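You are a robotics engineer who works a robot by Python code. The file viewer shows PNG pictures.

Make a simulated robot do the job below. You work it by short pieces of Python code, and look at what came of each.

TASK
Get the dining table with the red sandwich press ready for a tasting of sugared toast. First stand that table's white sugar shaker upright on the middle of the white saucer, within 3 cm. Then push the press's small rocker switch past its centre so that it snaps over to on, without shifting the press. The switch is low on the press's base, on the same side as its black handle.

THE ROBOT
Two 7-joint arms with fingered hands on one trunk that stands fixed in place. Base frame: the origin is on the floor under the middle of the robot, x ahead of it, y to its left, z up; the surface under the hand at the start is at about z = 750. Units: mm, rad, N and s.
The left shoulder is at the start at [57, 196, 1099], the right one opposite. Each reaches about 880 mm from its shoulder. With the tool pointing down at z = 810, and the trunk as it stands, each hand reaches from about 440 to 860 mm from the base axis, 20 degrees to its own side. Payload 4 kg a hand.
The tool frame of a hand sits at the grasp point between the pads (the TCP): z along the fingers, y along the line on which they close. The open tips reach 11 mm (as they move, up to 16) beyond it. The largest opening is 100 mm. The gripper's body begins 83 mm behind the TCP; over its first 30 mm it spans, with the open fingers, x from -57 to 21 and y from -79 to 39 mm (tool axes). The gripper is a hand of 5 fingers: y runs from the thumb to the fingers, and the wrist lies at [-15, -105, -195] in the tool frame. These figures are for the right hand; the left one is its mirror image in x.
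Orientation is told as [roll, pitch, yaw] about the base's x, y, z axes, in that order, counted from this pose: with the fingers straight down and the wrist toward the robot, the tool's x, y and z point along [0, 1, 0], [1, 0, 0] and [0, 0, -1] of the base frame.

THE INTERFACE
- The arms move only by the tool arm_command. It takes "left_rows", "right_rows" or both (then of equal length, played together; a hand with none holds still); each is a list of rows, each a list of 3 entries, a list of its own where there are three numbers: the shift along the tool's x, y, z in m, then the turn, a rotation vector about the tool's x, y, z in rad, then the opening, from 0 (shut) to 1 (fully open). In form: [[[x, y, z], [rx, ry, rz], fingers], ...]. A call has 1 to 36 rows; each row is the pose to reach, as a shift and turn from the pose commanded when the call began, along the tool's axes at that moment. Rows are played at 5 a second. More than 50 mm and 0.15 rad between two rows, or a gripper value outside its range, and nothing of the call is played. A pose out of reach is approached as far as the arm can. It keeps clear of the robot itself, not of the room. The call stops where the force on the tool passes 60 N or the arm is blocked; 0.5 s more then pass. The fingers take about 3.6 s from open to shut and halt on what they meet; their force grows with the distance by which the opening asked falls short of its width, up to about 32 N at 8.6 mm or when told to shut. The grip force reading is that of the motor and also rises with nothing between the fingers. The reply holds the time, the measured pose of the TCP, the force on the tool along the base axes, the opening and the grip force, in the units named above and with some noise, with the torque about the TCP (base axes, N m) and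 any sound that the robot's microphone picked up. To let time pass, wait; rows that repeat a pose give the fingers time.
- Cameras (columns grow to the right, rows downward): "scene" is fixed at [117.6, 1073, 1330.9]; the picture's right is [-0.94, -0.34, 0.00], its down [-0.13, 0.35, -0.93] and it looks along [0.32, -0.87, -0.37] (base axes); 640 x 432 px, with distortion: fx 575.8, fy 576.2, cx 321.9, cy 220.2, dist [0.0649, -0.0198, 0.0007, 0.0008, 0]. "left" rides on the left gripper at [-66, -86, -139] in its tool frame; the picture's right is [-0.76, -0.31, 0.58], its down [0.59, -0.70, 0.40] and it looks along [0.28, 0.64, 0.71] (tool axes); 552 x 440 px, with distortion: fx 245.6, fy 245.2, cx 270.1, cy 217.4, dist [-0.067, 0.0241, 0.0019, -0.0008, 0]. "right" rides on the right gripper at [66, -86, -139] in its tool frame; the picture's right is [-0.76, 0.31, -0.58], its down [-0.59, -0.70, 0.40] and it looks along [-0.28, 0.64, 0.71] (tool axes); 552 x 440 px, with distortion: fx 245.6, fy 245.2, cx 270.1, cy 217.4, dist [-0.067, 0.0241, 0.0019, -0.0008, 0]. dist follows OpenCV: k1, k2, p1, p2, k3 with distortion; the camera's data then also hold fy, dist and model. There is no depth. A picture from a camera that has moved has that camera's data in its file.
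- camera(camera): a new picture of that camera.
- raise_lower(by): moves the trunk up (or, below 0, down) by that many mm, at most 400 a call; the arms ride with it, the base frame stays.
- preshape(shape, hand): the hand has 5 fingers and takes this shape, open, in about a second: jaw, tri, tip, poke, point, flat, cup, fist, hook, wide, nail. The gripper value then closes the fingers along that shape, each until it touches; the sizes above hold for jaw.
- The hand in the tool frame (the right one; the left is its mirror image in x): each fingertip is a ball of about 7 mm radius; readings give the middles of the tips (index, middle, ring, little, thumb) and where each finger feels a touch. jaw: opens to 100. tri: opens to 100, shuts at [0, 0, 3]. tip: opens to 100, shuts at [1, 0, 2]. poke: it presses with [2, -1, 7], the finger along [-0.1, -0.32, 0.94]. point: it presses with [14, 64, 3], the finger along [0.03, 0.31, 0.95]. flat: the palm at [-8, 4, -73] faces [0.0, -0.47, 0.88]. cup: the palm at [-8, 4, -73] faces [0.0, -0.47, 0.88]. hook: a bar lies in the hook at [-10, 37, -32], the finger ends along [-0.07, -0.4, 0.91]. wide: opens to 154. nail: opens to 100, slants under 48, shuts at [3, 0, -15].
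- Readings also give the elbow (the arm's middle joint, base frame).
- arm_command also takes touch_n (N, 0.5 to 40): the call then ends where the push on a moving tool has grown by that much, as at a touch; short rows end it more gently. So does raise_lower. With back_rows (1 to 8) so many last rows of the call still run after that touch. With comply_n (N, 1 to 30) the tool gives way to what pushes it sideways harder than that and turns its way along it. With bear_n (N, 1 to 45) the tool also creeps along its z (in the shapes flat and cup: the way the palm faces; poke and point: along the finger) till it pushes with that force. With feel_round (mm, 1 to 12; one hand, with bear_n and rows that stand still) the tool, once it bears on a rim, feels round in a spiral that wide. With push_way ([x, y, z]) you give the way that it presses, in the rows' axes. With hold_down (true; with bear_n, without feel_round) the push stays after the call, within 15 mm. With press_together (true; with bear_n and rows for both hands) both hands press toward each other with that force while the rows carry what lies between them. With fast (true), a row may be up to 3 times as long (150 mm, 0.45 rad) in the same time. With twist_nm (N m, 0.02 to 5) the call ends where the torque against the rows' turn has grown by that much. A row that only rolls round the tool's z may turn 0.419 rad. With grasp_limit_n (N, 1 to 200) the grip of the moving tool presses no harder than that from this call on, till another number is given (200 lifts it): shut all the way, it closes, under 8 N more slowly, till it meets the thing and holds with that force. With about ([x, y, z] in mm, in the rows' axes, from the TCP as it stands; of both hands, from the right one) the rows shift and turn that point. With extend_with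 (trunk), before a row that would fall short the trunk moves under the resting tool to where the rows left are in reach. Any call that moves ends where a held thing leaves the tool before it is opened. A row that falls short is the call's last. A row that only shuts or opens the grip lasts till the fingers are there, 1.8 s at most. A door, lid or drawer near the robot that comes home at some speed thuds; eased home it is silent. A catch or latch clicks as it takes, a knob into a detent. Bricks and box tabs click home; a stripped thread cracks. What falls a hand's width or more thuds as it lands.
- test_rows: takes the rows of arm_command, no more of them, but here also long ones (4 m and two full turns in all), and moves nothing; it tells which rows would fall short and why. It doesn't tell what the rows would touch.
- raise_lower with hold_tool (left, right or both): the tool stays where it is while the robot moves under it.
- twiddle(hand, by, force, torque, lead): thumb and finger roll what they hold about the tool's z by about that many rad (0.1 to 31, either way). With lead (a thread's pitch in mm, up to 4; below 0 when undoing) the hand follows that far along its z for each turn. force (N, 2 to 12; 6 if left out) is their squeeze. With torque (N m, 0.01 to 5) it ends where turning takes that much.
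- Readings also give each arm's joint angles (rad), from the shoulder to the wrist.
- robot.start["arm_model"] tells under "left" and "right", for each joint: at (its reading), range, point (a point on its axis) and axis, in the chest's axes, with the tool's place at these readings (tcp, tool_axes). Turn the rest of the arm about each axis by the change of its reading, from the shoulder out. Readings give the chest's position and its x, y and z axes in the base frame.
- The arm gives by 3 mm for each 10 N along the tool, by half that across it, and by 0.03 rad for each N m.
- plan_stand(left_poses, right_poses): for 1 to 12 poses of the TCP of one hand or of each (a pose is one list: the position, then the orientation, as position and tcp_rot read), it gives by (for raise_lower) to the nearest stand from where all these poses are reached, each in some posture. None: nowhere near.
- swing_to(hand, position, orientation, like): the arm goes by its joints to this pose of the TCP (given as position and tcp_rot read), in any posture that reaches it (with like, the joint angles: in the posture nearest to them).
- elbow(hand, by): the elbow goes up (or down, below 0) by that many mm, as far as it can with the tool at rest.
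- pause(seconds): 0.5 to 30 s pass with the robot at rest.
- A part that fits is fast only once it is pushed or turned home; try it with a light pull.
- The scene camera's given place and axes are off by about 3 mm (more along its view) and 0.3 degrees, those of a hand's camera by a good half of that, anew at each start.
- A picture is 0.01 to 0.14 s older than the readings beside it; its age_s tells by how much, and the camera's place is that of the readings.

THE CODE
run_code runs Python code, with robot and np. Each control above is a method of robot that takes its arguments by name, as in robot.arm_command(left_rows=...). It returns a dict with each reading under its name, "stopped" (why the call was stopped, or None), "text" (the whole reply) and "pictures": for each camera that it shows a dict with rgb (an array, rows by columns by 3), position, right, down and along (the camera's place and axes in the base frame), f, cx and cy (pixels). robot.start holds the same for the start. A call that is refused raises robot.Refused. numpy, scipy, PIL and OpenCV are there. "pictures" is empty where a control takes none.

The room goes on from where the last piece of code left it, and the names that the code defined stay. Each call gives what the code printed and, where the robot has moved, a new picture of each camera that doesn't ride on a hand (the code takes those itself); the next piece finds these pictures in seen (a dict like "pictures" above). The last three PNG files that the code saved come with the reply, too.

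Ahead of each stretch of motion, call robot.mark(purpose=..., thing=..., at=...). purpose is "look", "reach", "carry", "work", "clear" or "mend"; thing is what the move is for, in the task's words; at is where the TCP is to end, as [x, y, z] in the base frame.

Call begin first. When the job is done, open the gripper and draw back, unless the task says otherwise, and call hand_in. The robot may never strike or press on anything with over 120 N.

Request:
begin()

```text
The code runs in /workdir/runs/start0.
time: 0.0
left_position: [475.5, 401.9, 975.5]
left_tcp_rot: [0.0, 0.0, -0.001]
left_wrist_force: [-0.3, -0.1, -0.1]
left_ft_torque: [0.02, 0.05, 0.01]
left_finger_gap: 100.0
left_grip_force: 0.1
left_shape: jaw
left_fingertips: [[-6.1, 54.9, -0.1], [11.2, 57.0, 3.5], [27.7, 58.2, 0.2], [43.5, 52.9, -21.2], [-0.4, -57.6, 2.6]]
left_joint angles: [0.469, 1.192, 0.143, 2.068, 1.171, -1.593, 0.408]
left_elbow: [125.6, 517.0, 994.5]
right_position: [606.5, -138.9, 1064.3]
right_tcp_rot: [-0.001, 0.001, 0.0]
right_wrist_force: [0.7, -0.5, 0.3]
right_ft_torque: [0.02, 0.0, 0.03]
right_finger_gap: 100.0
right_grip_force: 0.2
right_shape: jaw
right_fingertips: [[6.2, 55.5, 0.4], [-11.2, 56.5, 4.0], [-27.8, 56.9, 0.3], [-43.0, 52.2, -20.9], [-0.6, -57.4, 2.7]]
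right_joint angles: [1.375, 0.422, -0.579, 1.73, 0.709, -1.99, 0.658]
right_elbow: [367.9, -324.2, 1023.2]
trunk travel left (down, up): [-298.0, 448.0]
chest position: [36.9, 0.3, 1101.4]
chest axes: [[0.9923, 0.0005, -0.1236], [-0.0005, 1.0, -0.0001], [0.1236, 0.0002, 0.9923]]
at 0 s; pictures: scene
```

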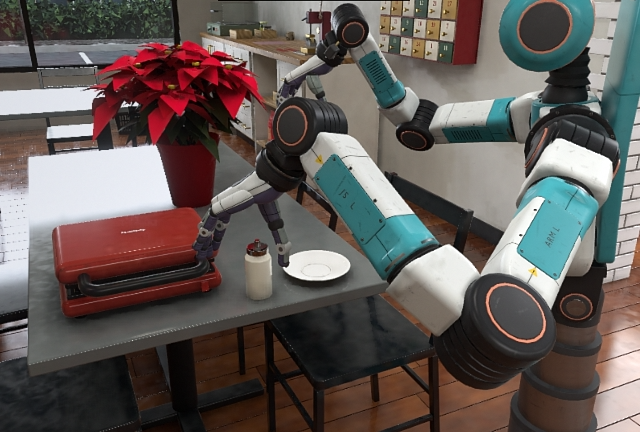

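```python
from PIL import Image
import cv2, json
print(robot.start.keys())
print(robot.start["arm_model"])
P={}
for c in ["scene","left","right"]:
    r=robot.camera(camera=c)
    p=r["pictures"][c]; P[c]=p
    print(c,{k:(v if k!='rgb' else v.shape) for k,v in p.items()})
    Image.fromarray(p['rgb']).resize((p['rgb'].shape[1]*2,p['rgb'].shape[0]*2),Image.LANCZOS).save(f"{c}0.png")
```

```text
dict_keys(['stopped', 'text', 'time', 'left_position', 'left_tcp_rot', 'left_wrist_force', 'left_ft_torque', 'left_finger_gap', 'left_grip_force', 'left_shape', 'left_fingertips', 'left_joint angles', 'left_elbow', 'right_position', 'right_tcp_rot', 'right_wrist_force', 'right_ft_torque', 'right_finger_gap', 'right_grip_force', 'right_shape', 'right_fingertips', 'right_joint angles', 'right_elbow', 'trunk travel left (down, up)', 'chest position', 'chest axes', 'pictures', 'arm_model'])
{'left': {'at': [0.47019, 1.19258, 0.14347, 2.06734, 1.17129, -1.59418, 0.40788], 'range': [[-1.15192, 2.96706], [-0.40143, 2.56563], [-2.56563, 2.56563], [0.03491, 2.51327], [-2.86234, 2.86234], [-2.00713, 2.00713], [-3.00197, 3.00197]], 'point': [[19.5, 125.1, 0.3], [19.5, 196.1, 0.3], [36.7, 291.8, -33.6], [101.9, 516.7, -95.4], [183.5, 502.1, -29.5], [322.0, 416.7, 111.7], [360.3, 416.7, 72.2]], 'axis': [[0.0, -1.0, -0.0001], [0.8913, 0.0, 0.4534], [-0.1674, -0.9294, 0.329], [0.5445, -0.3653, -0.755], [-0.6429, 0.3964, -0.6554], [-0.2845, -0.918, -0.2762], [-0.696, -0.0003, 0.7181]], 'slides': [False, False, False, False, False, False, False], 'tcp': [450.5, 401.7, -68.8], 'tool_axes': [[-0.0004, 1.0, 0.0001], [0.9923, 0.0003, 0.1237], [0.1237, 0.0001, -0.9923]]}, 'right': {'at': [1.37549, 0.42254, -0.5798, 1.72945, 0.70808, -1.9902, 0.65764], 'range': [[-1.15192, 2.96706], [-0.40143, 2.56563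], [-2.56563, 2.56563], [0.03491, 2.51327], [-2.86234, 2.86234], [-2.00713, 2.00713], [-3.00197, 3.00197]], 'point': [[19.5, -125.3, 0.2], [19.5, -196.3, 0.2], [111.6, -238.5, -18.0], [338.2, -321.8, -36.7], [390.9, -275.2, 42.3], [441.8, -154.9, 213.7], [480.1, -154.9, 174.1]], 'axis': [[0.0, -1.0, -0.0001], [-0.1936, 0.0001, -0.9811], [0.8948, -0.41, -0.1767], [-0.2304, -0.763, 0.6039], [0.2363, 0.5581, 0.7954], [0.4389, -0.7916, 0.4251], [0.6955, -0.0002, -0.7185]], 'slides': [False, False, False, False, False, False, False], 'tcp': [570.2, -140.0, 33.1], 'tool_axes': [[0.0004, 1.0, 0.0], [0.9924, -0.0003, 0.1231], [0.1231, 0.0, -0.9924]]}}
scene {'position': array([ 117.6, 1073. , 1330.9]), 'right': array([-0.9402, -0.3406,  0.    ]), 'down': array([-0.1259,  0.3475, -0.9292]), 'along': array([ 0.3165, -0.8736, -0.3696]), 'f': 575.8, 'cx': 321.9, 'cy': 220.2, 'fy': 576.2, 'dist': array([ 0.0649, -0.0198,  0.0007,  0.0008,  0.    ]), 'model': 'radial', 'age_s': 0.034, 'rgb': (432, 640, 3)}
left {'position': array([ 390.7,  337. , 1117. ]), 'right': array([-0.3082, -0.7571, -0.5761]), 'down': array([-0.7038,  0.5889, -0.3974]), 'along': array([ 0.6402,  0.283 , -0.7142]), 'f': 245.6, 'cx': 270.1, 'cy': 217.4, 'fy': 245.2, 'dist': array([-0.067 ,  0.0241,  0.0019, -0.0008,  0.    ]), 'model': 'radial', 'age_s': 0.037, 'rgb': (440, 552, 3)}
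right {'position': array([ 522.1,  -72.3, 1201.9]), 'right': array([ 0.3082, -0.7562,  0.5772]), 'down': array([-0.7031, -0.5897, -0.3972]), 'along': array([ 0.6408, -0.2834, -0.7135]), 'f': 245.6, 'cx': 270.1, 'cy': 217.4, 'fy': 245.2, 'dist': array([-0.067 ,  0.0241,  0.0019, -0.0008,  0.    ]), 'model': 'radial', 'age_s': 0.022, 'rgb': (440, 552, 3)}
at 0 s; pictures: scene0.png, left0.png, right0.png
```

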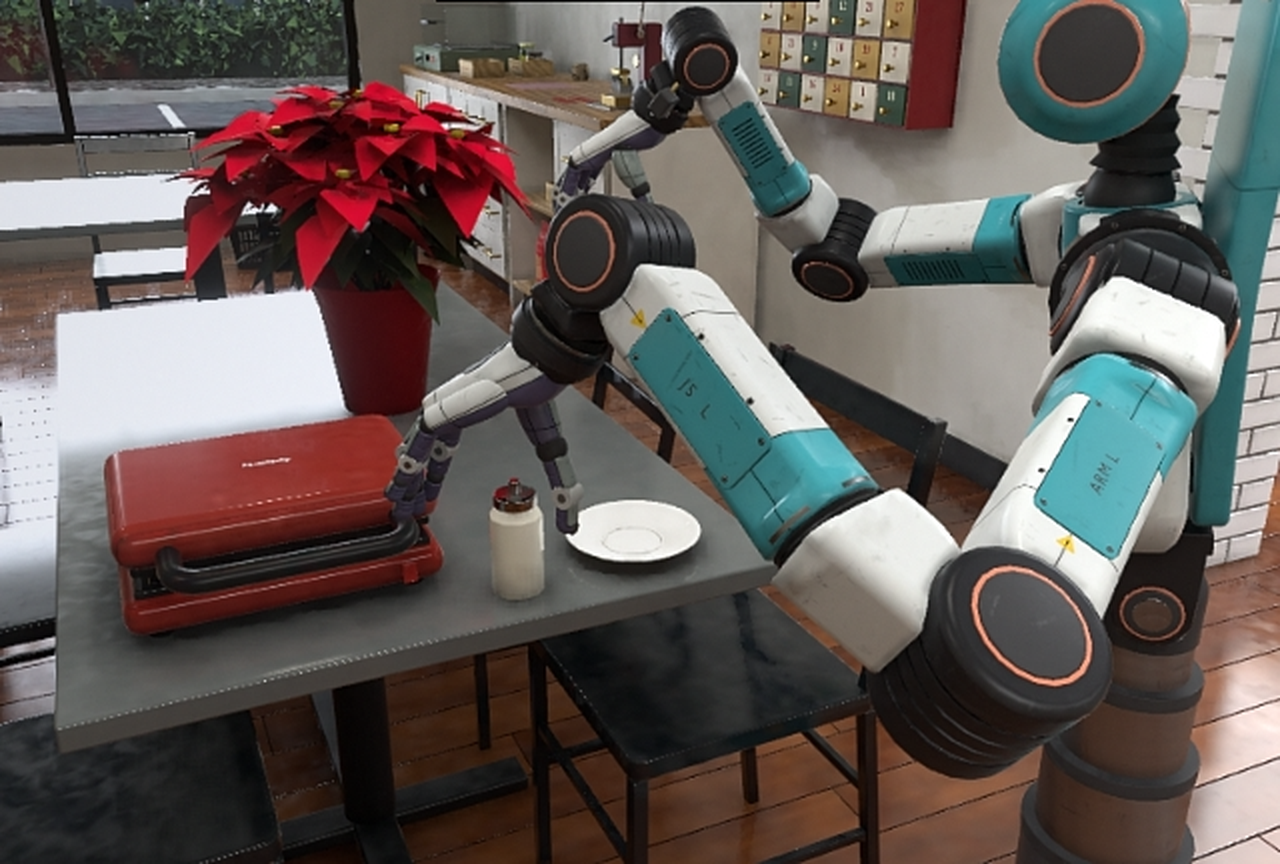

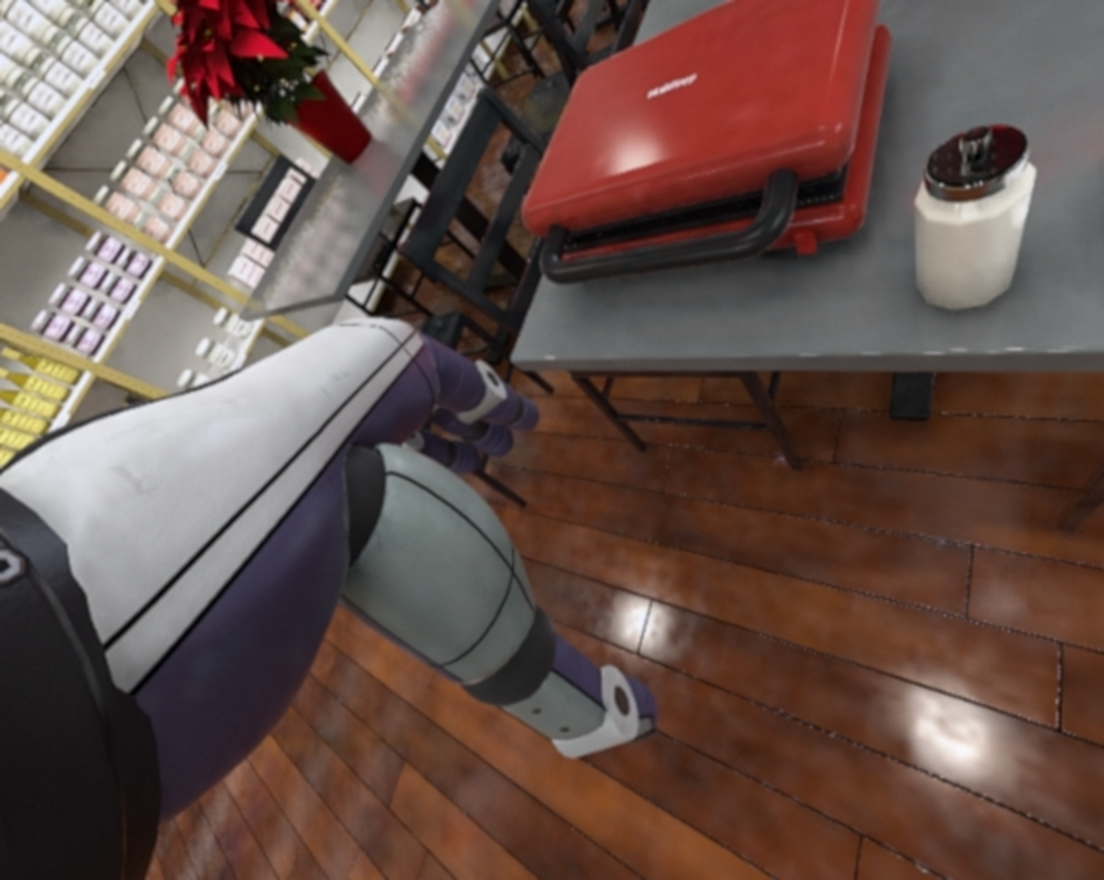

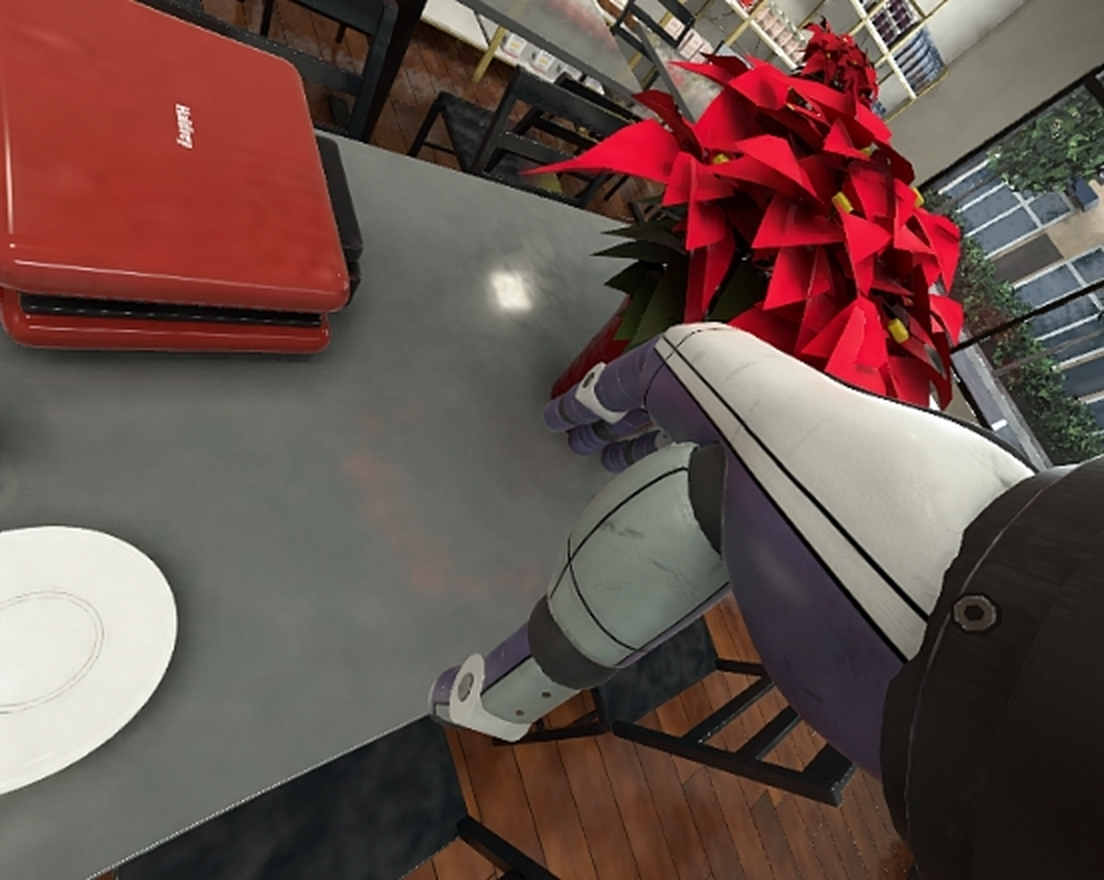

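```python
def K(p): return np.array([[p['f'],0,p['cx']],[0,p['fy'],p['cy']],[0,0,1.]])
def Rc(p): return np.array([p['right'],p['down'],p['along']]).T
def ray(p,u,v):
    n=cv2.undistortPoints(np.array([[[u,v]]],float),K(p),np.array(p['dist'],float))[0,0]
    d=Rc(p)@np.array([n[0],n[1],1.]); return np.array(p['position'],float),d/np.linalg.norm(d)
def onz(p,u,v,z):
    o,d=ray(p,u,v); return o+d*(z-o[2])/d[2]
def proj(p,X):
    X=np.atleast_2d(np.array(X,float)); c=(X-p['position'])@Rc(p)
    uv,_=cv2.projectPoints(c,np.zeros(3),np.zeros(3),K(p),np.array(p['dist'],float)); return uv[:,0]
def tri(obs):
    A=np.zeros((3,3));b=np.zeros(3);rs=[]
    for p,u,v in obs:
        o,d=ray(p,u,v);M=np.eye(3)-np.outer(d,d);A+=M;b+=M@o;rs.append((o,M))
    X=np.linalg.solve(A,b); return X,[round(float(np.linalg.norm(M@(X-o))),1) for o,M in rs]
def crop(p,box,s,name,pts=None,grid=10):
    im=Image.fromarray(p['rgb']).crop(box); im=im.resize((im.width*s,im.height*s),Image.BICUBIC)
    a=np.array(im)
    x0,y0,x1,y1=box
    if grid:
        for x in range((x0//grid+1)*grid,x1,grid):
            X=int((x-x0+.5)*s); cv2.line(a,(X,0),(X,8),(0,255,255),1); cv2.putText(a,str(x),(X-12,20),0,0.35,(0,255,255),1)
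        for y in range((y0//grid+1)*grid,y1,grid):
            Y=int((y-y0+.5)*s); cv2.line(a,(0,Y),(8,Y),(0,255,255),1); cv2.putText(a,str(y),(10,Y+4),0,0.35,(0,255,255),1)
    if pts is not None:
        for u,v in pts:
            cv2.circle(a,(int((u-x0+.5)*s),int((v-y0+.5)*s)),2,(0,255,0),-1)
    Image.fromarray(a).save(name)
crop(P['scene'],(180,225,360,315),7,'a.png')
crop(P['left'],(360,40,540,170),7,'b.png')
crop(P['scene'],(180,255,230,305),18,'c.png',grid=5)
```

```text
at 0 s; pictures: a.png, b.png, c.png
```

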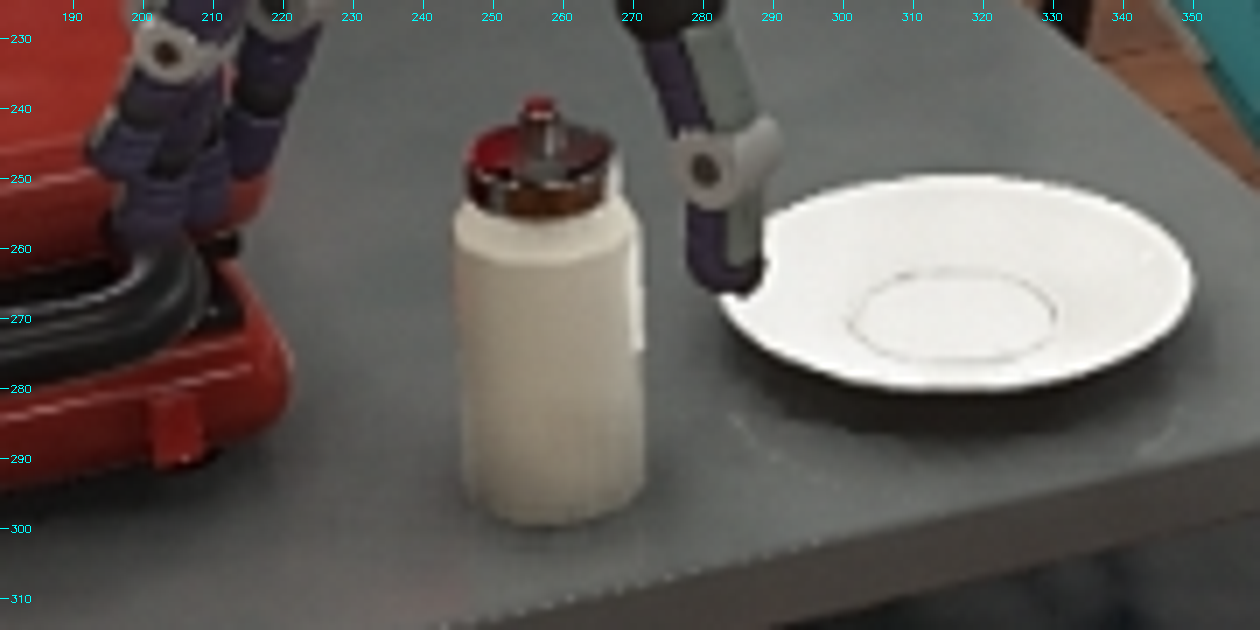

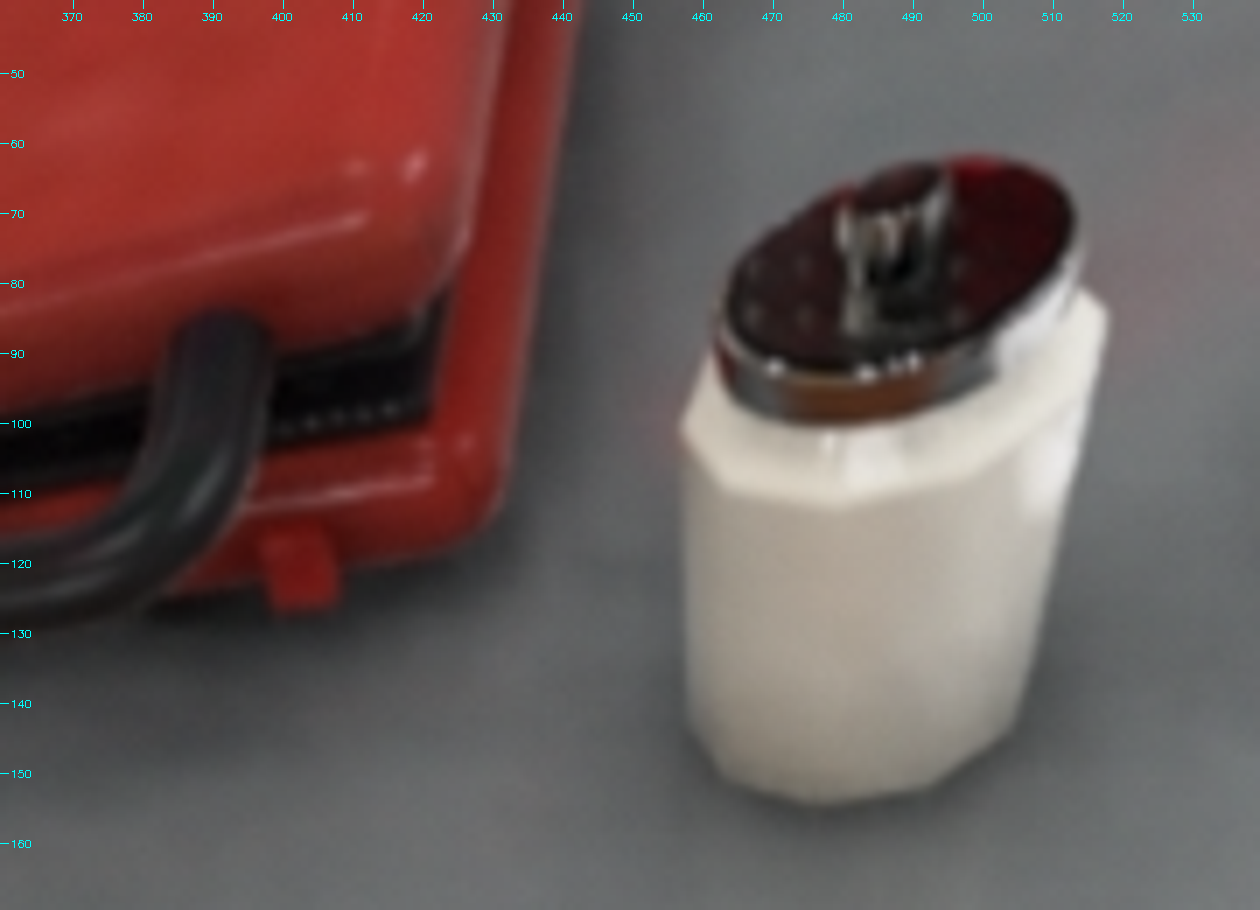

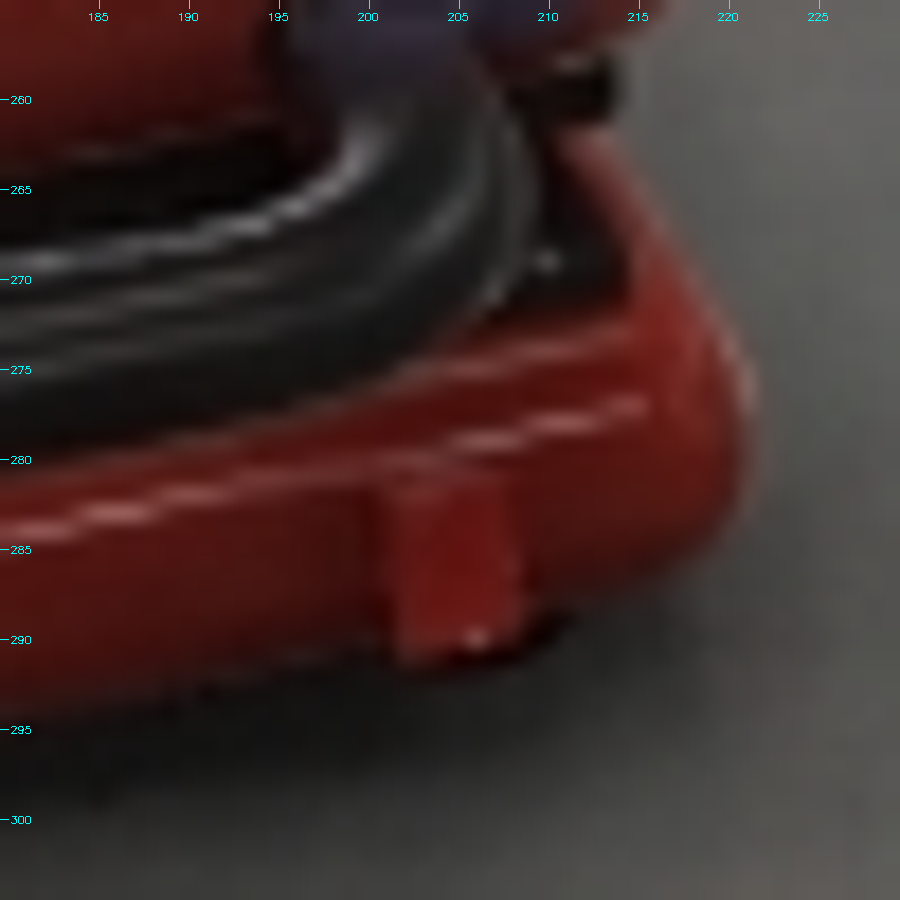

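```python
S,L,Rr=P['scene'],P['left'],P['right']
print('spout top',tri([(S,256.7,239.5),(L,488,66.5)]))
print('cap ctr',tri([(S,257,246.3),(L,488,77)]))
print('sw TL',tri([(S,200.7,281.5),(L,396.5,115.5)]))
print('sw TR',tri([(S,207.5,280.7),(L,406.5,114.5)]))
print('sw BL',tri([(S,202,291.5),(L,398.8,127)]))
print('sw BR',tri([(S,208.7,290.3),(L,408.5,126)]))
print('logo',tri([(S,133,231.3),(L,336,42.8),(Rr,91.5,63)]))
print('table corner',tri([(S,27.5,364.5),(L,256,179)]))
for z in (745,750,755):
    print(z,'shaker bottom front',onz(S,258.5,299.5,z),onz(L,477,154,z))
    print('saucer ring',onz(S,315.7,269.7,z+5))
crop(Rr,(0,240,140,410),6,'a.png')
crop(S,(20,190,240,380),5,'b.png')
crop(L,(240,0,460,200),5,'c.png')
```

```text
spout top (array([589.69391562, 140.5614704 , 876.11168931]), [2.2, 2.2])
cap ctr (array([590.59741469, 138.61391755, 860.57011455]), [2.3, 2.3])
sw TL (array([690.16045882, 195.19305276, 792.94480648]), [1.8, 1.8])
sw TR (array([680.96177022, 184.53215555, 790.90324168]), [2.1, 2.1])
sw BL (array([685.6127921 , 199.53159468, 773.20893465]), [2.5, 2.5])
sw BR (array([676.37517389, 188.9280487 , 771.91415475]), [2.9, 2.9])
logo (array([847.78393064, 182.01353777, 871.64463316]), [3.1, 1.6, 1.7])
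table corner (array([849.25080228, 476.26733502, 750.7821092 ]), [2.3, 2.3])
745 shaker bottom front [591.95841794 143.91143926 745.        ] [577.86389486 155.49503858 745.        ]
saucer ring [525.84984716 -12.98615975 750.        ]
750 shaker bottom front [587.91030036 151.84016908 750.        ] [575.34825111 157.93462139 750.        ]
saucer ring [522.3359046   -3.63871475 755.        ]
755 shaker bottom front [583.86218278 159.76889891 755.        ] [572.83260736 160.37420421 755.        ]
saucer ring [518.82196203   5.70873024 760.        ]
at 0 s; pictures: a.png, b.png, c.png
```

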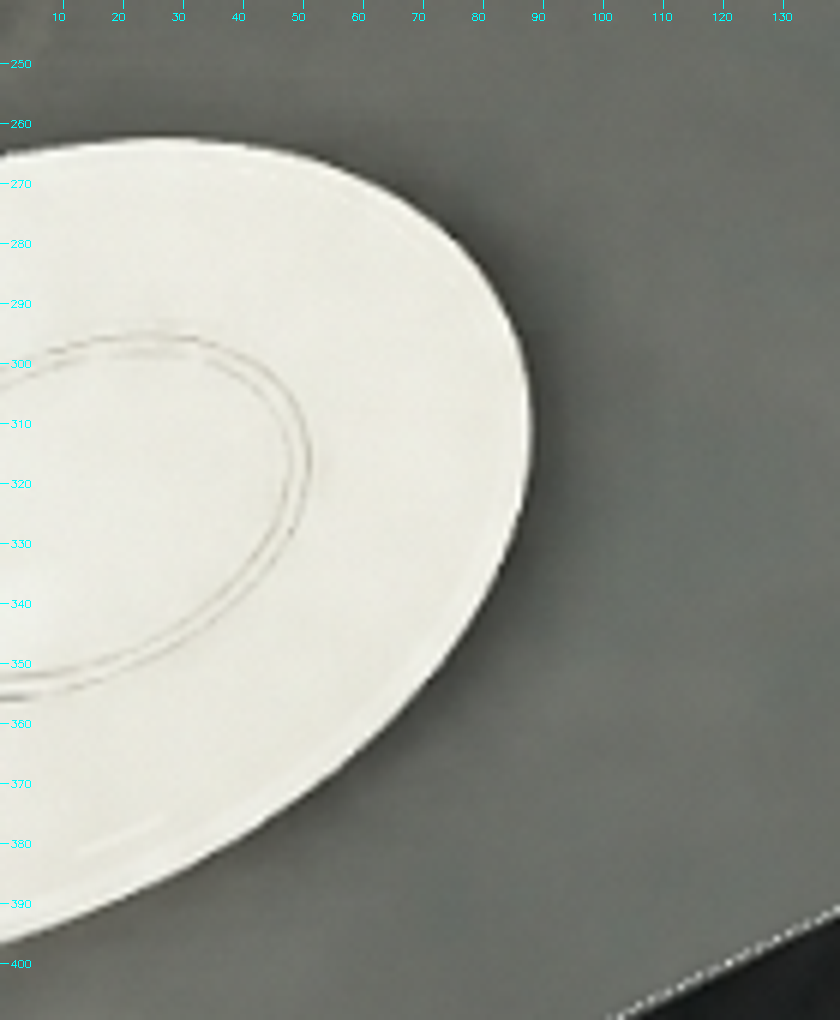

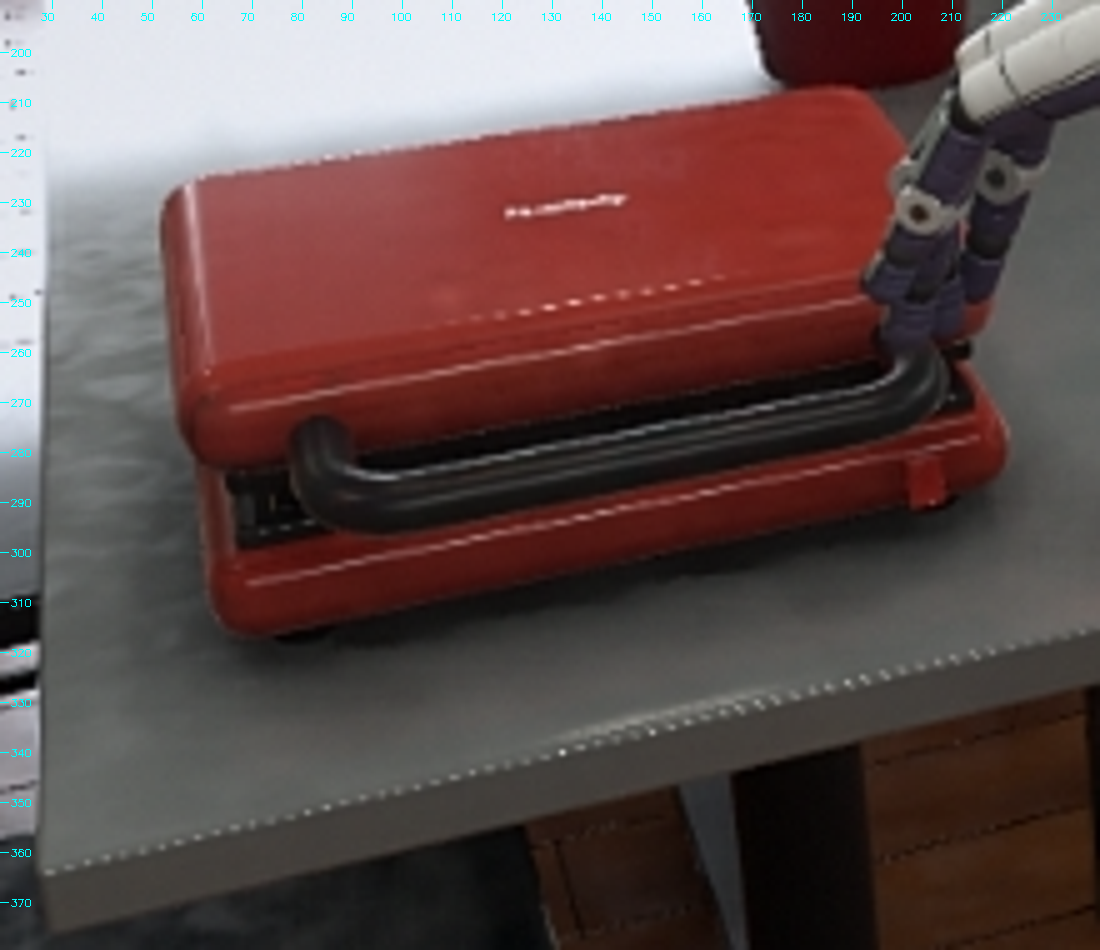

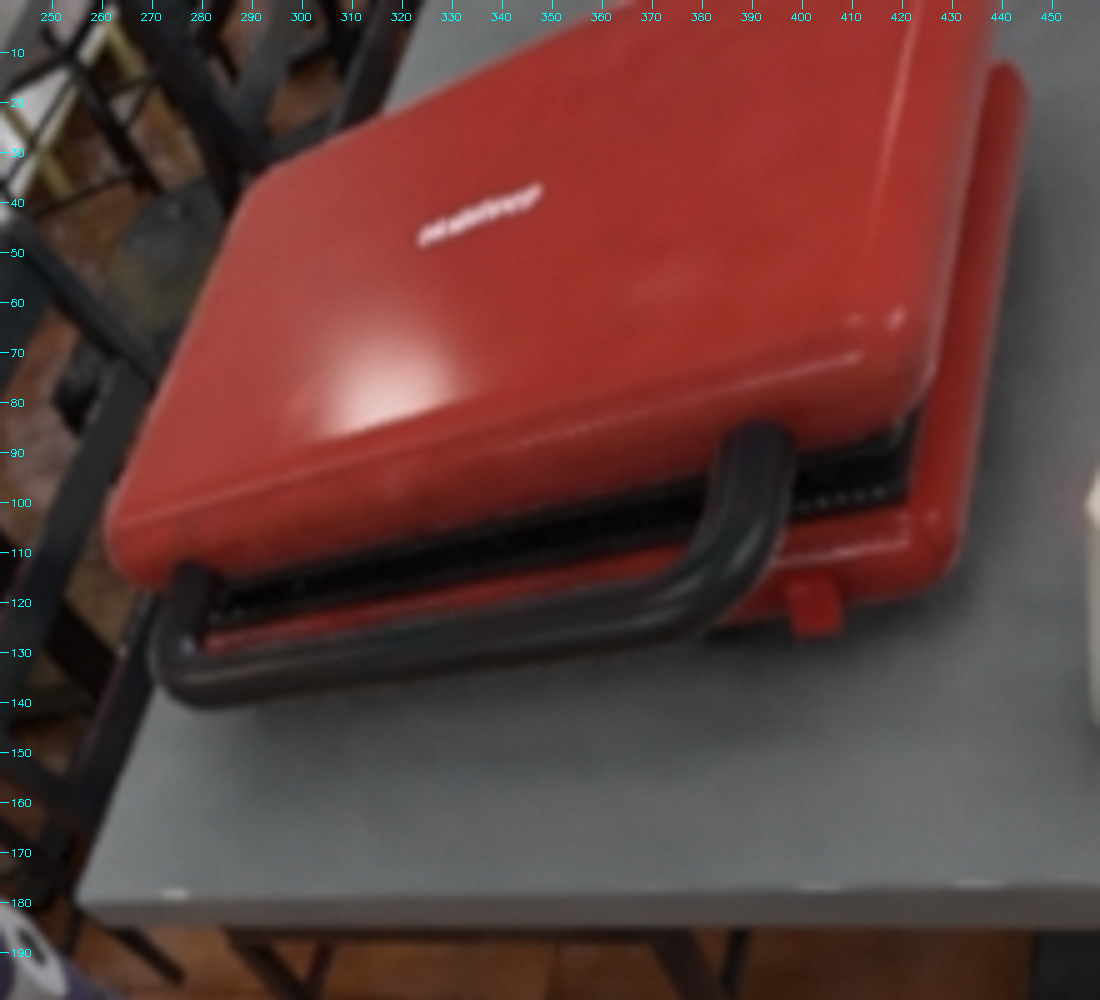

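```python
np.set_printoptions(precision=3,suppress=True)
from scipy.optimize import least_squares
def fitcirc(obs,z0):
    def res(q):
        return [np.hypot(*(onz(p,u,v,q[2])[:2]-q[:2]))-q[3] for p,u,v in obs]
    X=np.array([onz(p,u,v,z0) for p,u,v in obs]).mean(0)
    s=least_squares(res,[X[0],X[1],z0,40]);return s.x,np.abs(s.fun).max()
rim=[(S,350.3,264.5),(S,316,249.5),(S,316,280.5),(S,283,268),(S,296,252.3),(S,340,254.6),(S,340,275.3),(S,296,277.5),
     (Rr,0,265.3),(Rr,26,262.3),(Rr,60,269),(Rr,80,285),(Rr,88.3,310),(Rr,80,340),(Rr,50,372),(Rr,20,389),(Rr,0,397)]
print('rim',fitcirc(rim,770))
ring=[(S,301,270.5),(S,330.5,269.5),(S,316,262.7),(S,316,276.7),(Rr,25,295),(Rr,51.5,316),(Rr,44,302),(Rr,44,335),(Rr,20,351.5),(Rr,2,356),(Rr,8,298.3)]
print('ring',fitcirc(ring,757))
print('table front edge',[onz(S,u,v,750) for u,v in [(27.5,364.5),(132,340),(230,317.5),(264,309.5),(385,281.5)]])
print([onz(L,u,v,750) for u,v in [(256,179),(403,177),(435,176.3),(540,175)]])
print('table right edge',[onz(Rr,u,v,750) for u,v in [(102,409),(139,391),(215,357)]])
print('handle root R',tri([(S,202,258),(L,391.5,87)]))
print('handle root L',tri([(S,83,276),(L,279,114.5)]))
print('handle bend L',tri([(S,88,289),(L,277,135)]))
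print('handle bend R',tri([(S,202,270),(L,385,116)]))
print('base highlight R end',tri([(S,215.5,277),(L,421,108)]))
print('lid highlight',tri([(S,68,271.3),(L,265,107)]))
print('base highlight L', onz(S,69,306.2,797), onz(S,215.5,277,797))
# shaker
for nm,obs in [('shoulder',[(S,244.5,257),(S,271,257),(S,258,262.5),(L,457,101),(L,480,112),(L,517.5,86),(L,500,106)]),
 ('cap',[(S,246.3,247),(S,267.3,246),(S,257,250.3),(S,252,242.8),(L,462.5,85),(L,483,93),(L,513,71),(L,498,61.7),(L,472,71),(L,500,87.5)]),
 ('bottom',[(S,246,294),(S,271.5,293),(S,258.5,299.5),(L,458,143),(L,477,154.3),(L,493,151.5),(L,504.5,142.5)])]:
    print(nm,fitcirc(obs,{'shoulder':840,'cap':860,'bottom':750}[nm]))
```

```text
rim (array([517.943,   7.54 , 774.727,  74.711]), np.float64(2.281669180401309))
ring (array([518.801,   6.311, 760.769,  33.669]), np.float64(1.269350329453701))
table front edge [array([853.951, 473.636, 750.   ]), array([736.835, 357.8  , 750.   ]), array([608.998, 232.546, 750.   ]), array([560.567, 183.775, 750.   ]), array([366.087, -11.185, 750.   ])]
[array([846.559, 475.859, 750.   ]), array([614.408, 247.578, 750.   ]), array([583.72 , 216.253, 750.   ]), array([506.803, 140.051, 750.   ])]
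table right edge [array([ 475.198, -142.08 ,  750.   ]), array([ 506.866, -173.81 ,  750.   ]), array([ 590.351, -262.427,  750.   ])]
handle root R (array([688.797, 189.565, 844.555]), [1.4, 1.4])
handle root L (array([839.687, 338.991, 847.25 ]), [3.5, 3.5])
handle bend L (array([805.534, 366.113, 839.394]), [5.3, 5.3])
handle bend R (array([666.492, 222.614, 834.496]), [2.8, 2.8])
base highlight R end (array([674.037, 164.559, 790.502]), [2.3, 2.3])
lid highlight (array([861.188, 351.405, 863.247]), [0.8, 0.8])
base highlight L [861.894 361.891 797.   ] [670.623 173.383 797.   ]
shoulder (array([588.237, 142.302, 841.276,  26.712]), np.float64(2.0469149356823415))
cap (array([586.274, 144.922, 865.616,  20.597]), np.float64(3.318741116899627))
bottom (array([588.318, 143.05 , 759.943,  26.638]), np.float64(3.3571308910545774))
at 0 s; pictures: none, as the robot has not moved
```

```python
from scipy.spatial.transform import Rotation as Rot, Slerp
R0=np.array([[0,1,0],[1,0,0],[0,0,-1.]]).T
def RM(rpy): return Rot.from_euler('xyz',rpy).as_matrix()@R0
def RPY(R): return Rot.from_matrix(R@R0.T).as_euler('xyz')
last=robot.start
def cur(r=None):
    r=r or last
    return np.array(r['left_position'],float),RM(r['left_tcp_rot'])
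def rows_from(poses,base=None):
    p0,Rb=base or cur()
    return [[list(map(float,Rb.T@(np.array(p)-p0)/1000)),list(map(float,Rot.from_matrix(Rb.T@R).as_rotvec())),float(g)] for p,R,g in poses]
AM=robot.start['arm_model']['left']
def fk(q,r=None):
    r=r or last
    C=np.array(r['chest axes']).T; c=np.array(r['chest position'])
    Rr_=np.eye(3);t=np.zeros(3);pts=[]
    for i in range(7):
        a=np.array(AM['axis'][i]);a=a/np.linalg.norm(a);p=np.array(AM['point'][i])
        pts.append(c+C@(Rr_@p+t))
        Ri=Rot.from_rotvec(a*(q[i]-AM['at'][i])).as_matrix()
        t=Rr_@(p-Ri@p)+t;Rr_=Rr_@Ri
    return c+C@(Rr_@np.array(AM['tcp'])+t),C@Rr_@np.array(AM['tool_axes']).T,np.array(pts)
lo,hi=np.array(AM['range']).T
def ik(p,R,q0,w=3):
    def f(q):
        a,b,_=fk(q);return np.r_[a-p,300*Rot.from_matrix(b@R.T).as_rotvec(),w*(q-q0)]
    s=least_squares(f,np.clip(q0,lo+.01,hi-.01),bounds=(lo,hi));return s.x,np.linalg.norm(s.fun[:6])
q0=np.array(last['left_joint angles']);print(fk(q0))
for yaw in (0,-0.5,-0.8,-1.1,-1.3,-1.57):
    R=RM([0,0,yaw]);q=q0
    for p in ([589,141,905],[589,141,824],[518,7,835],[518,7,910]):
        q,e=ik(np.array(p),R,q);print(yaw,p,q,round(e,1),fk(q)[2][3].round())
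R=RM([0,0,-1.2])
print(robot.test_rows(left_rows=rows_from([([589,141,905],R,1),([589,141,824],R,1),([589,141,870],R,1),([518,7,870],R,1),([518,7,830],R,1),([518,7,920],R,1)]))['text'])
crop(S,(180,120,330,280),6,'a.png')
```

```text
(array([475.277, 401.769, 976.806]), array([[ 0.,  1., -0.],
       [ 1., -0., -0.],
       [-0., -0., -1.]]), array([[  56.224,  125.41 , 1099.275],
       [  56.189,  196.41 , 1099.268],
       [  68.995,  292.09 , 1063.426],
       [ 125.91 ,  516.955,  993.818],
       [ 215.097,  502.34 , 1049.006],
       [ 370.119,  416.922, 1171.81 ],
       [ 403.234,  416.884, 1127.874]]))
0 [589, 141, 905] [ 0.963  0.475 -0.565  1.918  0.518 -1.796  0.667] 0.1 [306. 339. 910.]
0 [589, 141, 824] [ 0.812  0.5   -0.611  1.888  0.431 -1.616  0.679] 0.0 [272. 346. 876.]
0 [518, 7, 835] [ 0.831  0.248 -0.813  2.021  0.226 -1.874  0.889] 0.0 [292. 259. 856.]
0 [518, 7, 910] [ 1.046  0.262 -0.832  2.043  0.421 -2.007  0.982] 0.0 [337. 264. 912.]
-0.5 [589, 141, 905] [ 0.955  0.542 -0.496  1.844  0.849 -1.611  0.192] 0.0 [297. 361. 916.]
-0.5 [589, 141, 824] [ 0.802  0.554 -0.528  1.814  0.771 -1.44   0.149] 0.0 [265. 364. 882.]
-0.5 [518, 7, 835] [ 0.802  0.334 -0.708  2.02   0.528 -1.64   0.435] 0.0 [282. 290. 856.]
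-0.5 [518, 7, 910] [ 0.949  0.286 -0.651  2.043  0.625 -1.813  0.466] 0.0 [318. 276. 890.]
-0.8 [589, 141, 905] [ 0.973  0.54  -0.464  1.745  1.042 -1.589 -0.134] 0.1 [300. 361. 921.]
-0.8 [589, 141, 824] [ 0.825  0.546 -0.489  1.716  0.978 -1.433 -0.208] 0.0 [271. 363. 887.]
-0.8 [518, 7, 835] [ 0.804  0.352 -0.649  1.962  0.738 -1.564  0.12 ] 0.0 [282. 298. 859.]
-0.8 [518, 7, 910] [ 0.951  0.315 -0.602  1.984  0.827 -1.723  0.183] 0.0 [317. 286. 893.]
-1.1 [589, 141, 905] [ 1.01   0.505 -0.437  1.616  1.197 -1.647 -0.465] 0.1 [311. 351. 927.]
-1.1 [589, 141, 824] [ 0.869  0.508 -0.459  1.585  1.143 -1.51  -0.561] 0.0 [284. 352. 893.]
-1.1 [518, 7, 835] [ 0.822  0.338 -0.598  1.867  0.936 -1.564 -0.212] 0.0 [287. 294. 863.]
-1.1 [518, 7, 910] [ 0.965  0.308 -0.558  1.889  1.015 -1.704 -0.123] 0.0 [321. 285. 897.]
-1.3 [589, 141, 905] [ 1.045  0.468 -0.425  1.516  1.271 -1.72  -0.676] 0.1 [321. 340. 933.]
-1.3 [589, 141, 824] [ 0.91   0.471 -0.447  1.485  1.22  -1.593 -0.782] 0.0 [296. 341. 899.]
-1.3 [518, 7, 835] [ 0.843  0.313 -0.571  1.788  1.049 -1.605 -0.43 ] 0.0 [294. 287. 867.]
-1.3 [518, 7, 910] [ 0.981  0.287 -0.534  1.81   1.123 -1.732 -0.329] 0.0 [326. 279. 901.]
-1.57 [589, 141, 905] [ 1.103  0.412 -0.42   1.37   1.335 -1.843 -0.949] 0.1 [337. 323. 944.]
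-1.57 [589, 141, 824] [ 0.978  0.416 -0.445  1.337  1.283 -1.726 -1.064] 0.0 [315. 323. 910.]
-1.57 [518, 7, 835] [ 0.883  0.266 -0.545  1.667  1.166 -1.699 -0.71 ] 0.0 [306. 271. 874.]
-1.57 [518, 7, 910] [ 1.014  0.242 -0.509  1.689  1.237 -1.811 -0.598] 0.0 [335. 264. 908.]
every row is in reach
left fingertips at the last pose, as now bent (base frame): [[533.0, -46.0, 922.0], [550.0, -42.0, 918.0], [566.0, -37.0, 922.0], [578.0, -27.0, 943.0], [498.0, 61.0, 919.0]]
at 0 s; pictures: scene, a.png
```

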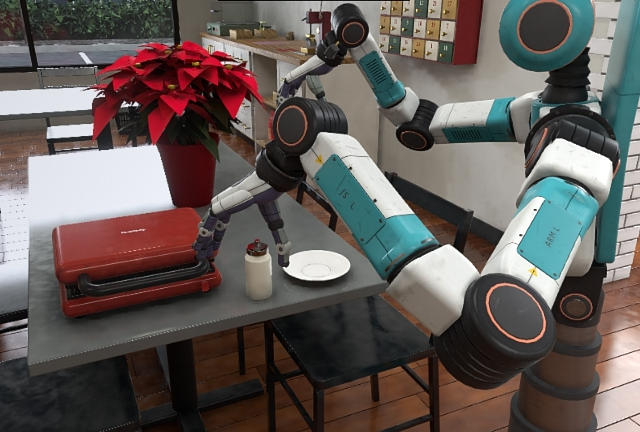

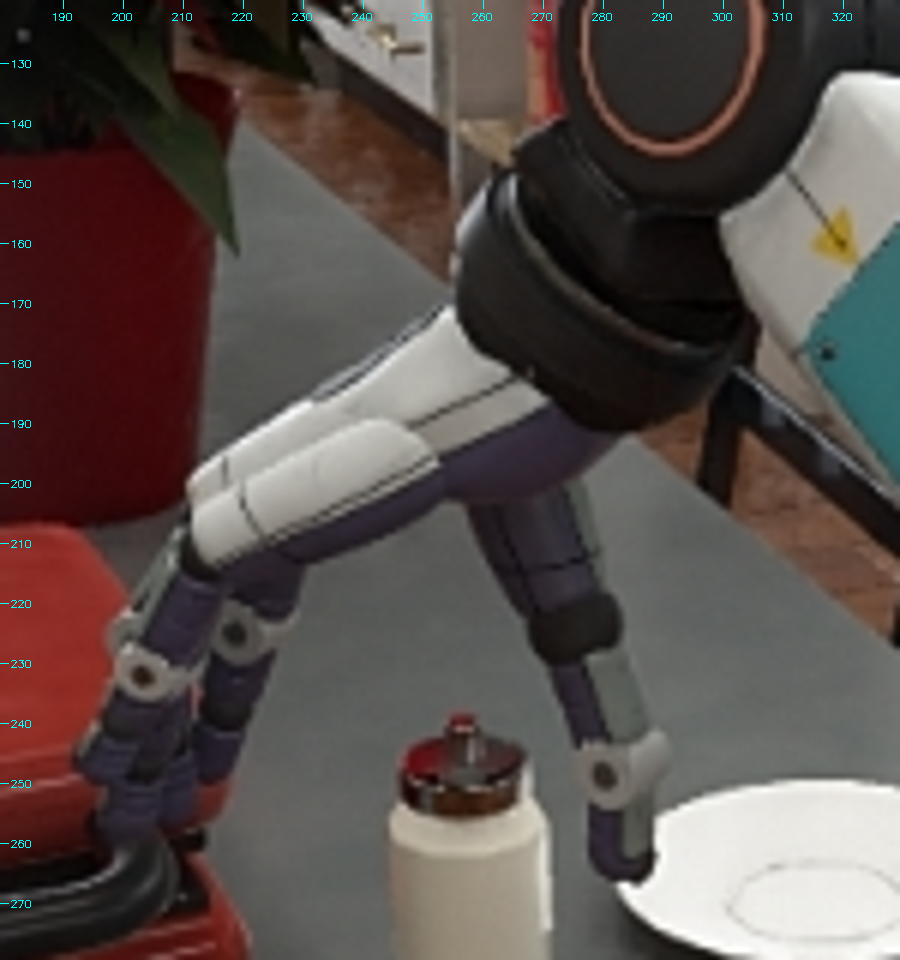

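```python
from scipy.interpolate import CubicSpline
def ease(s): return 0.5*(s*s*(3-2*s))+0.5*s
def bez(ctrl,s):
    c=[np.array(x,float) for x in ctrl]
    while len(c)>1: c=[(1-s)*a+s*b for a,b in zip(c[:-1],c[1:])]
    return c[0]
def path(ctrl,Ra,Rb,n,g0,g1=None):
    g1=g0 if g1 is None else g1
    sl=Slerp([0,1],Rot.from_matrix([Ra,Rb]))
    return [(bez(ctrl,ease(i/n)),sl(ease(i/n)).as_matrix(),g0+(g1-g0)*i/n) for i in range(1,n+1)]
def show(r):
    print('\n'.join(l for l in r['text'].split('\n') if not l.startswith('right_')))
def go(poses,base=None,**kw):
    global last
    last=robot.arm_command(left_rows=rows_from(poses,base),**kw); show(last); return last
def snap(c,name=None,s=2):
    p=robot.camera(camera=c)['pictures'][c]
    if name: Image.fromarray(p['rgb']).resize((p['rgb'].shape[1]*s,p['rgb'].shape[0]*s),Image.LANCZOS).save(name)
    return p
Rg=RM([0,0,-1.15])
robot.mark(purpose="reach",thing="white sugar shaker",at=[589,141,823])
last=robot.preshape(shape="tri",hand="left"); show(last)
p,R=cur()
go(path([p,[575,175,960],[589,141,905]],R,Rg,12,1))
L1=snap('left','l1.png')
```

```text
time: 0.9
left_position: [475.4, 401.9, 975.6]
left_tcp_rot: [0.0, 0.0, 0.001]
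left_wrist_force: [-0.3, 0.0, -0.3]
left_ft_torque: [-0.03, 0.0, 0.0]
left_finger_gap: 100.0
left_grip_force: 0.1
left_shape: tri
left_fingertips: [[-7.9, 55.0, 0.3], [8.6, 57.0, 3.9], [23.8, -15.5, -34.9], [35.0, -13.7, -42.5], [-0.4, -57.6, 2.6]]
left_joint angles: [0.469, 1.192, 0.143, 2.068, 1.171, -1.593, 0.408]
left_elbow: [125.6, 517.0, 994.5]
trunk travel left (down, up): [-298.0, 448.0]
chest position: [36.9, 0.2, 1101.4]
chest axes: [[0.9923, 0.0005, -0.1236], [-0.0005, 1.0, -0.0001], [0.1236, 0.0002, 0.9923]]
time: 4.2
left_position: [587.9, 141.0, 906.8]
left_tcp_rot: [0.003, -0.002, -1.154]
left_wrist_force: [0.0, -1.2, 0.5]
left_ft_torque: [0.01, 0.02, -0.01]
left_finger_gap: 100.0
left_grip_force: 0.0
left_shape: tri
left_fingertips: [[-7.9, 55.0, 0.3], [8.6, 57.0, 3.9], [23.9, -17.3, -40.2], [32.5, -17.0, -47.8], [-0.4, -57.6, 2.6]]
left_joint angles: [1.073, 0.585, -0.562, 1.597, 1.316, -1.566, -0.485]
left_elbow: [313.2, 370.6, 947.2]
left joints allow a turn about the tool's z of: [2.269, -3.491]
trunk travel left (down, up): [-298.0, 448.0]
chest position: [36.8, 0.2, 1101.4]
chest axes: [[0.9923, -0.0004, -0.1236], [0.0004, 1.0, -0.0001], [0.1236, 0.0, 0.9923]]
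at 4 s; pictures: scene, l1.png
```

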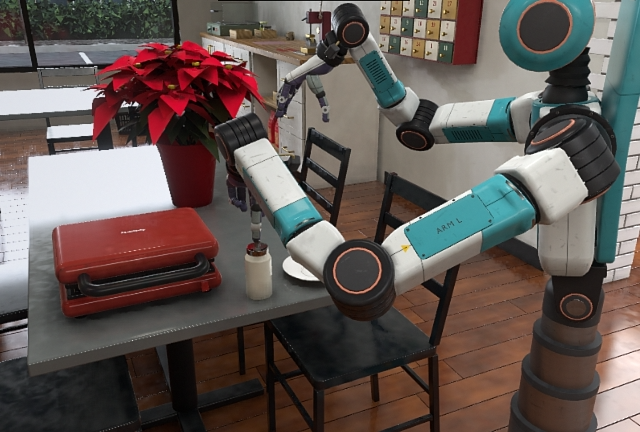

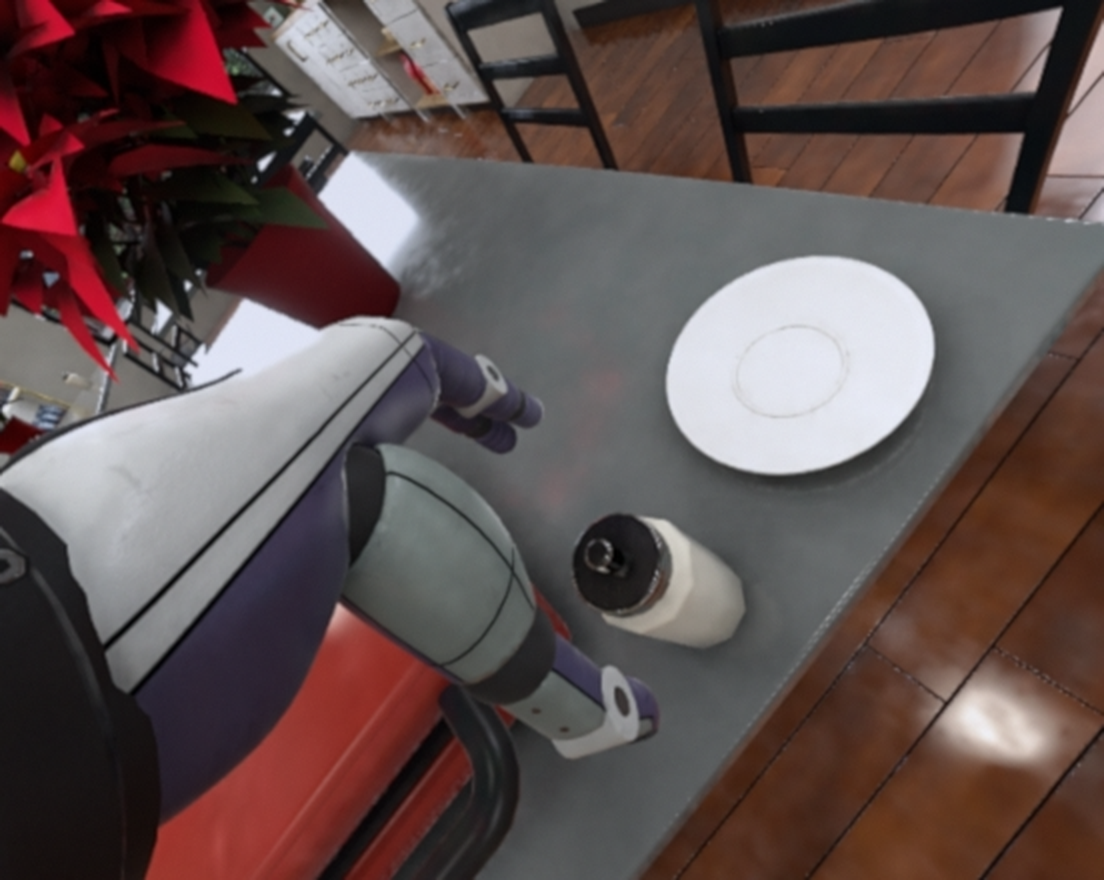

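```python
S1=seen['scene']
def onplane(p,u,v,X0,n):
    o,d=ray(p,u,v);return o+d*((np.array(X0)-o)@n)/(d@n)
p0=np.array(robot.start['left_position'])
for nm,u,v,x in [('l mcp',214,211,42),('l pip',203,232,50),('l dip',200,239,44),('l tip',196,246,43.5),('i pip',218.7,225,1),('i tip',216,246,-6),('i mcp',226,207,-6),('thumb ip',280,248.5,9),('th tip',283,262,0),('th mcp',275,224,0),('th base',266,202,0)]:
    print(nm,R0.T@(onplane(S,u,v,p0+[0,x,0],np.array([0,1.,0]))-p0))
crop(L1,(270,235,390,335),9,'a.png')
crop(L1,(320,115,480,250),7,'b.png')
crop(S1,(190,160,300,310),7,'c.png')
```

```text
l mcp [ 42.     23.509 -81.699]
l pip [ 50.     38.029 -52.349]
l dip [ 44.     47.511 -38.183]
l tip [ 43.5    55.181 -26.273]
i pip [  1.     42.361 -43.173]
i tip [-6.    53.581 -5.515]
i mcp [ -6.     32.612 -69.486]
thumb ip [  9.    -56.439 -24.884]
th tip [  0.    -56.373  -0.13 ]
th mcp [  0.    -45.862 -56.497]
th base [  0.    -33.418 -87.237]
at 4 s; pictures: a.png, b.png, c.png
```

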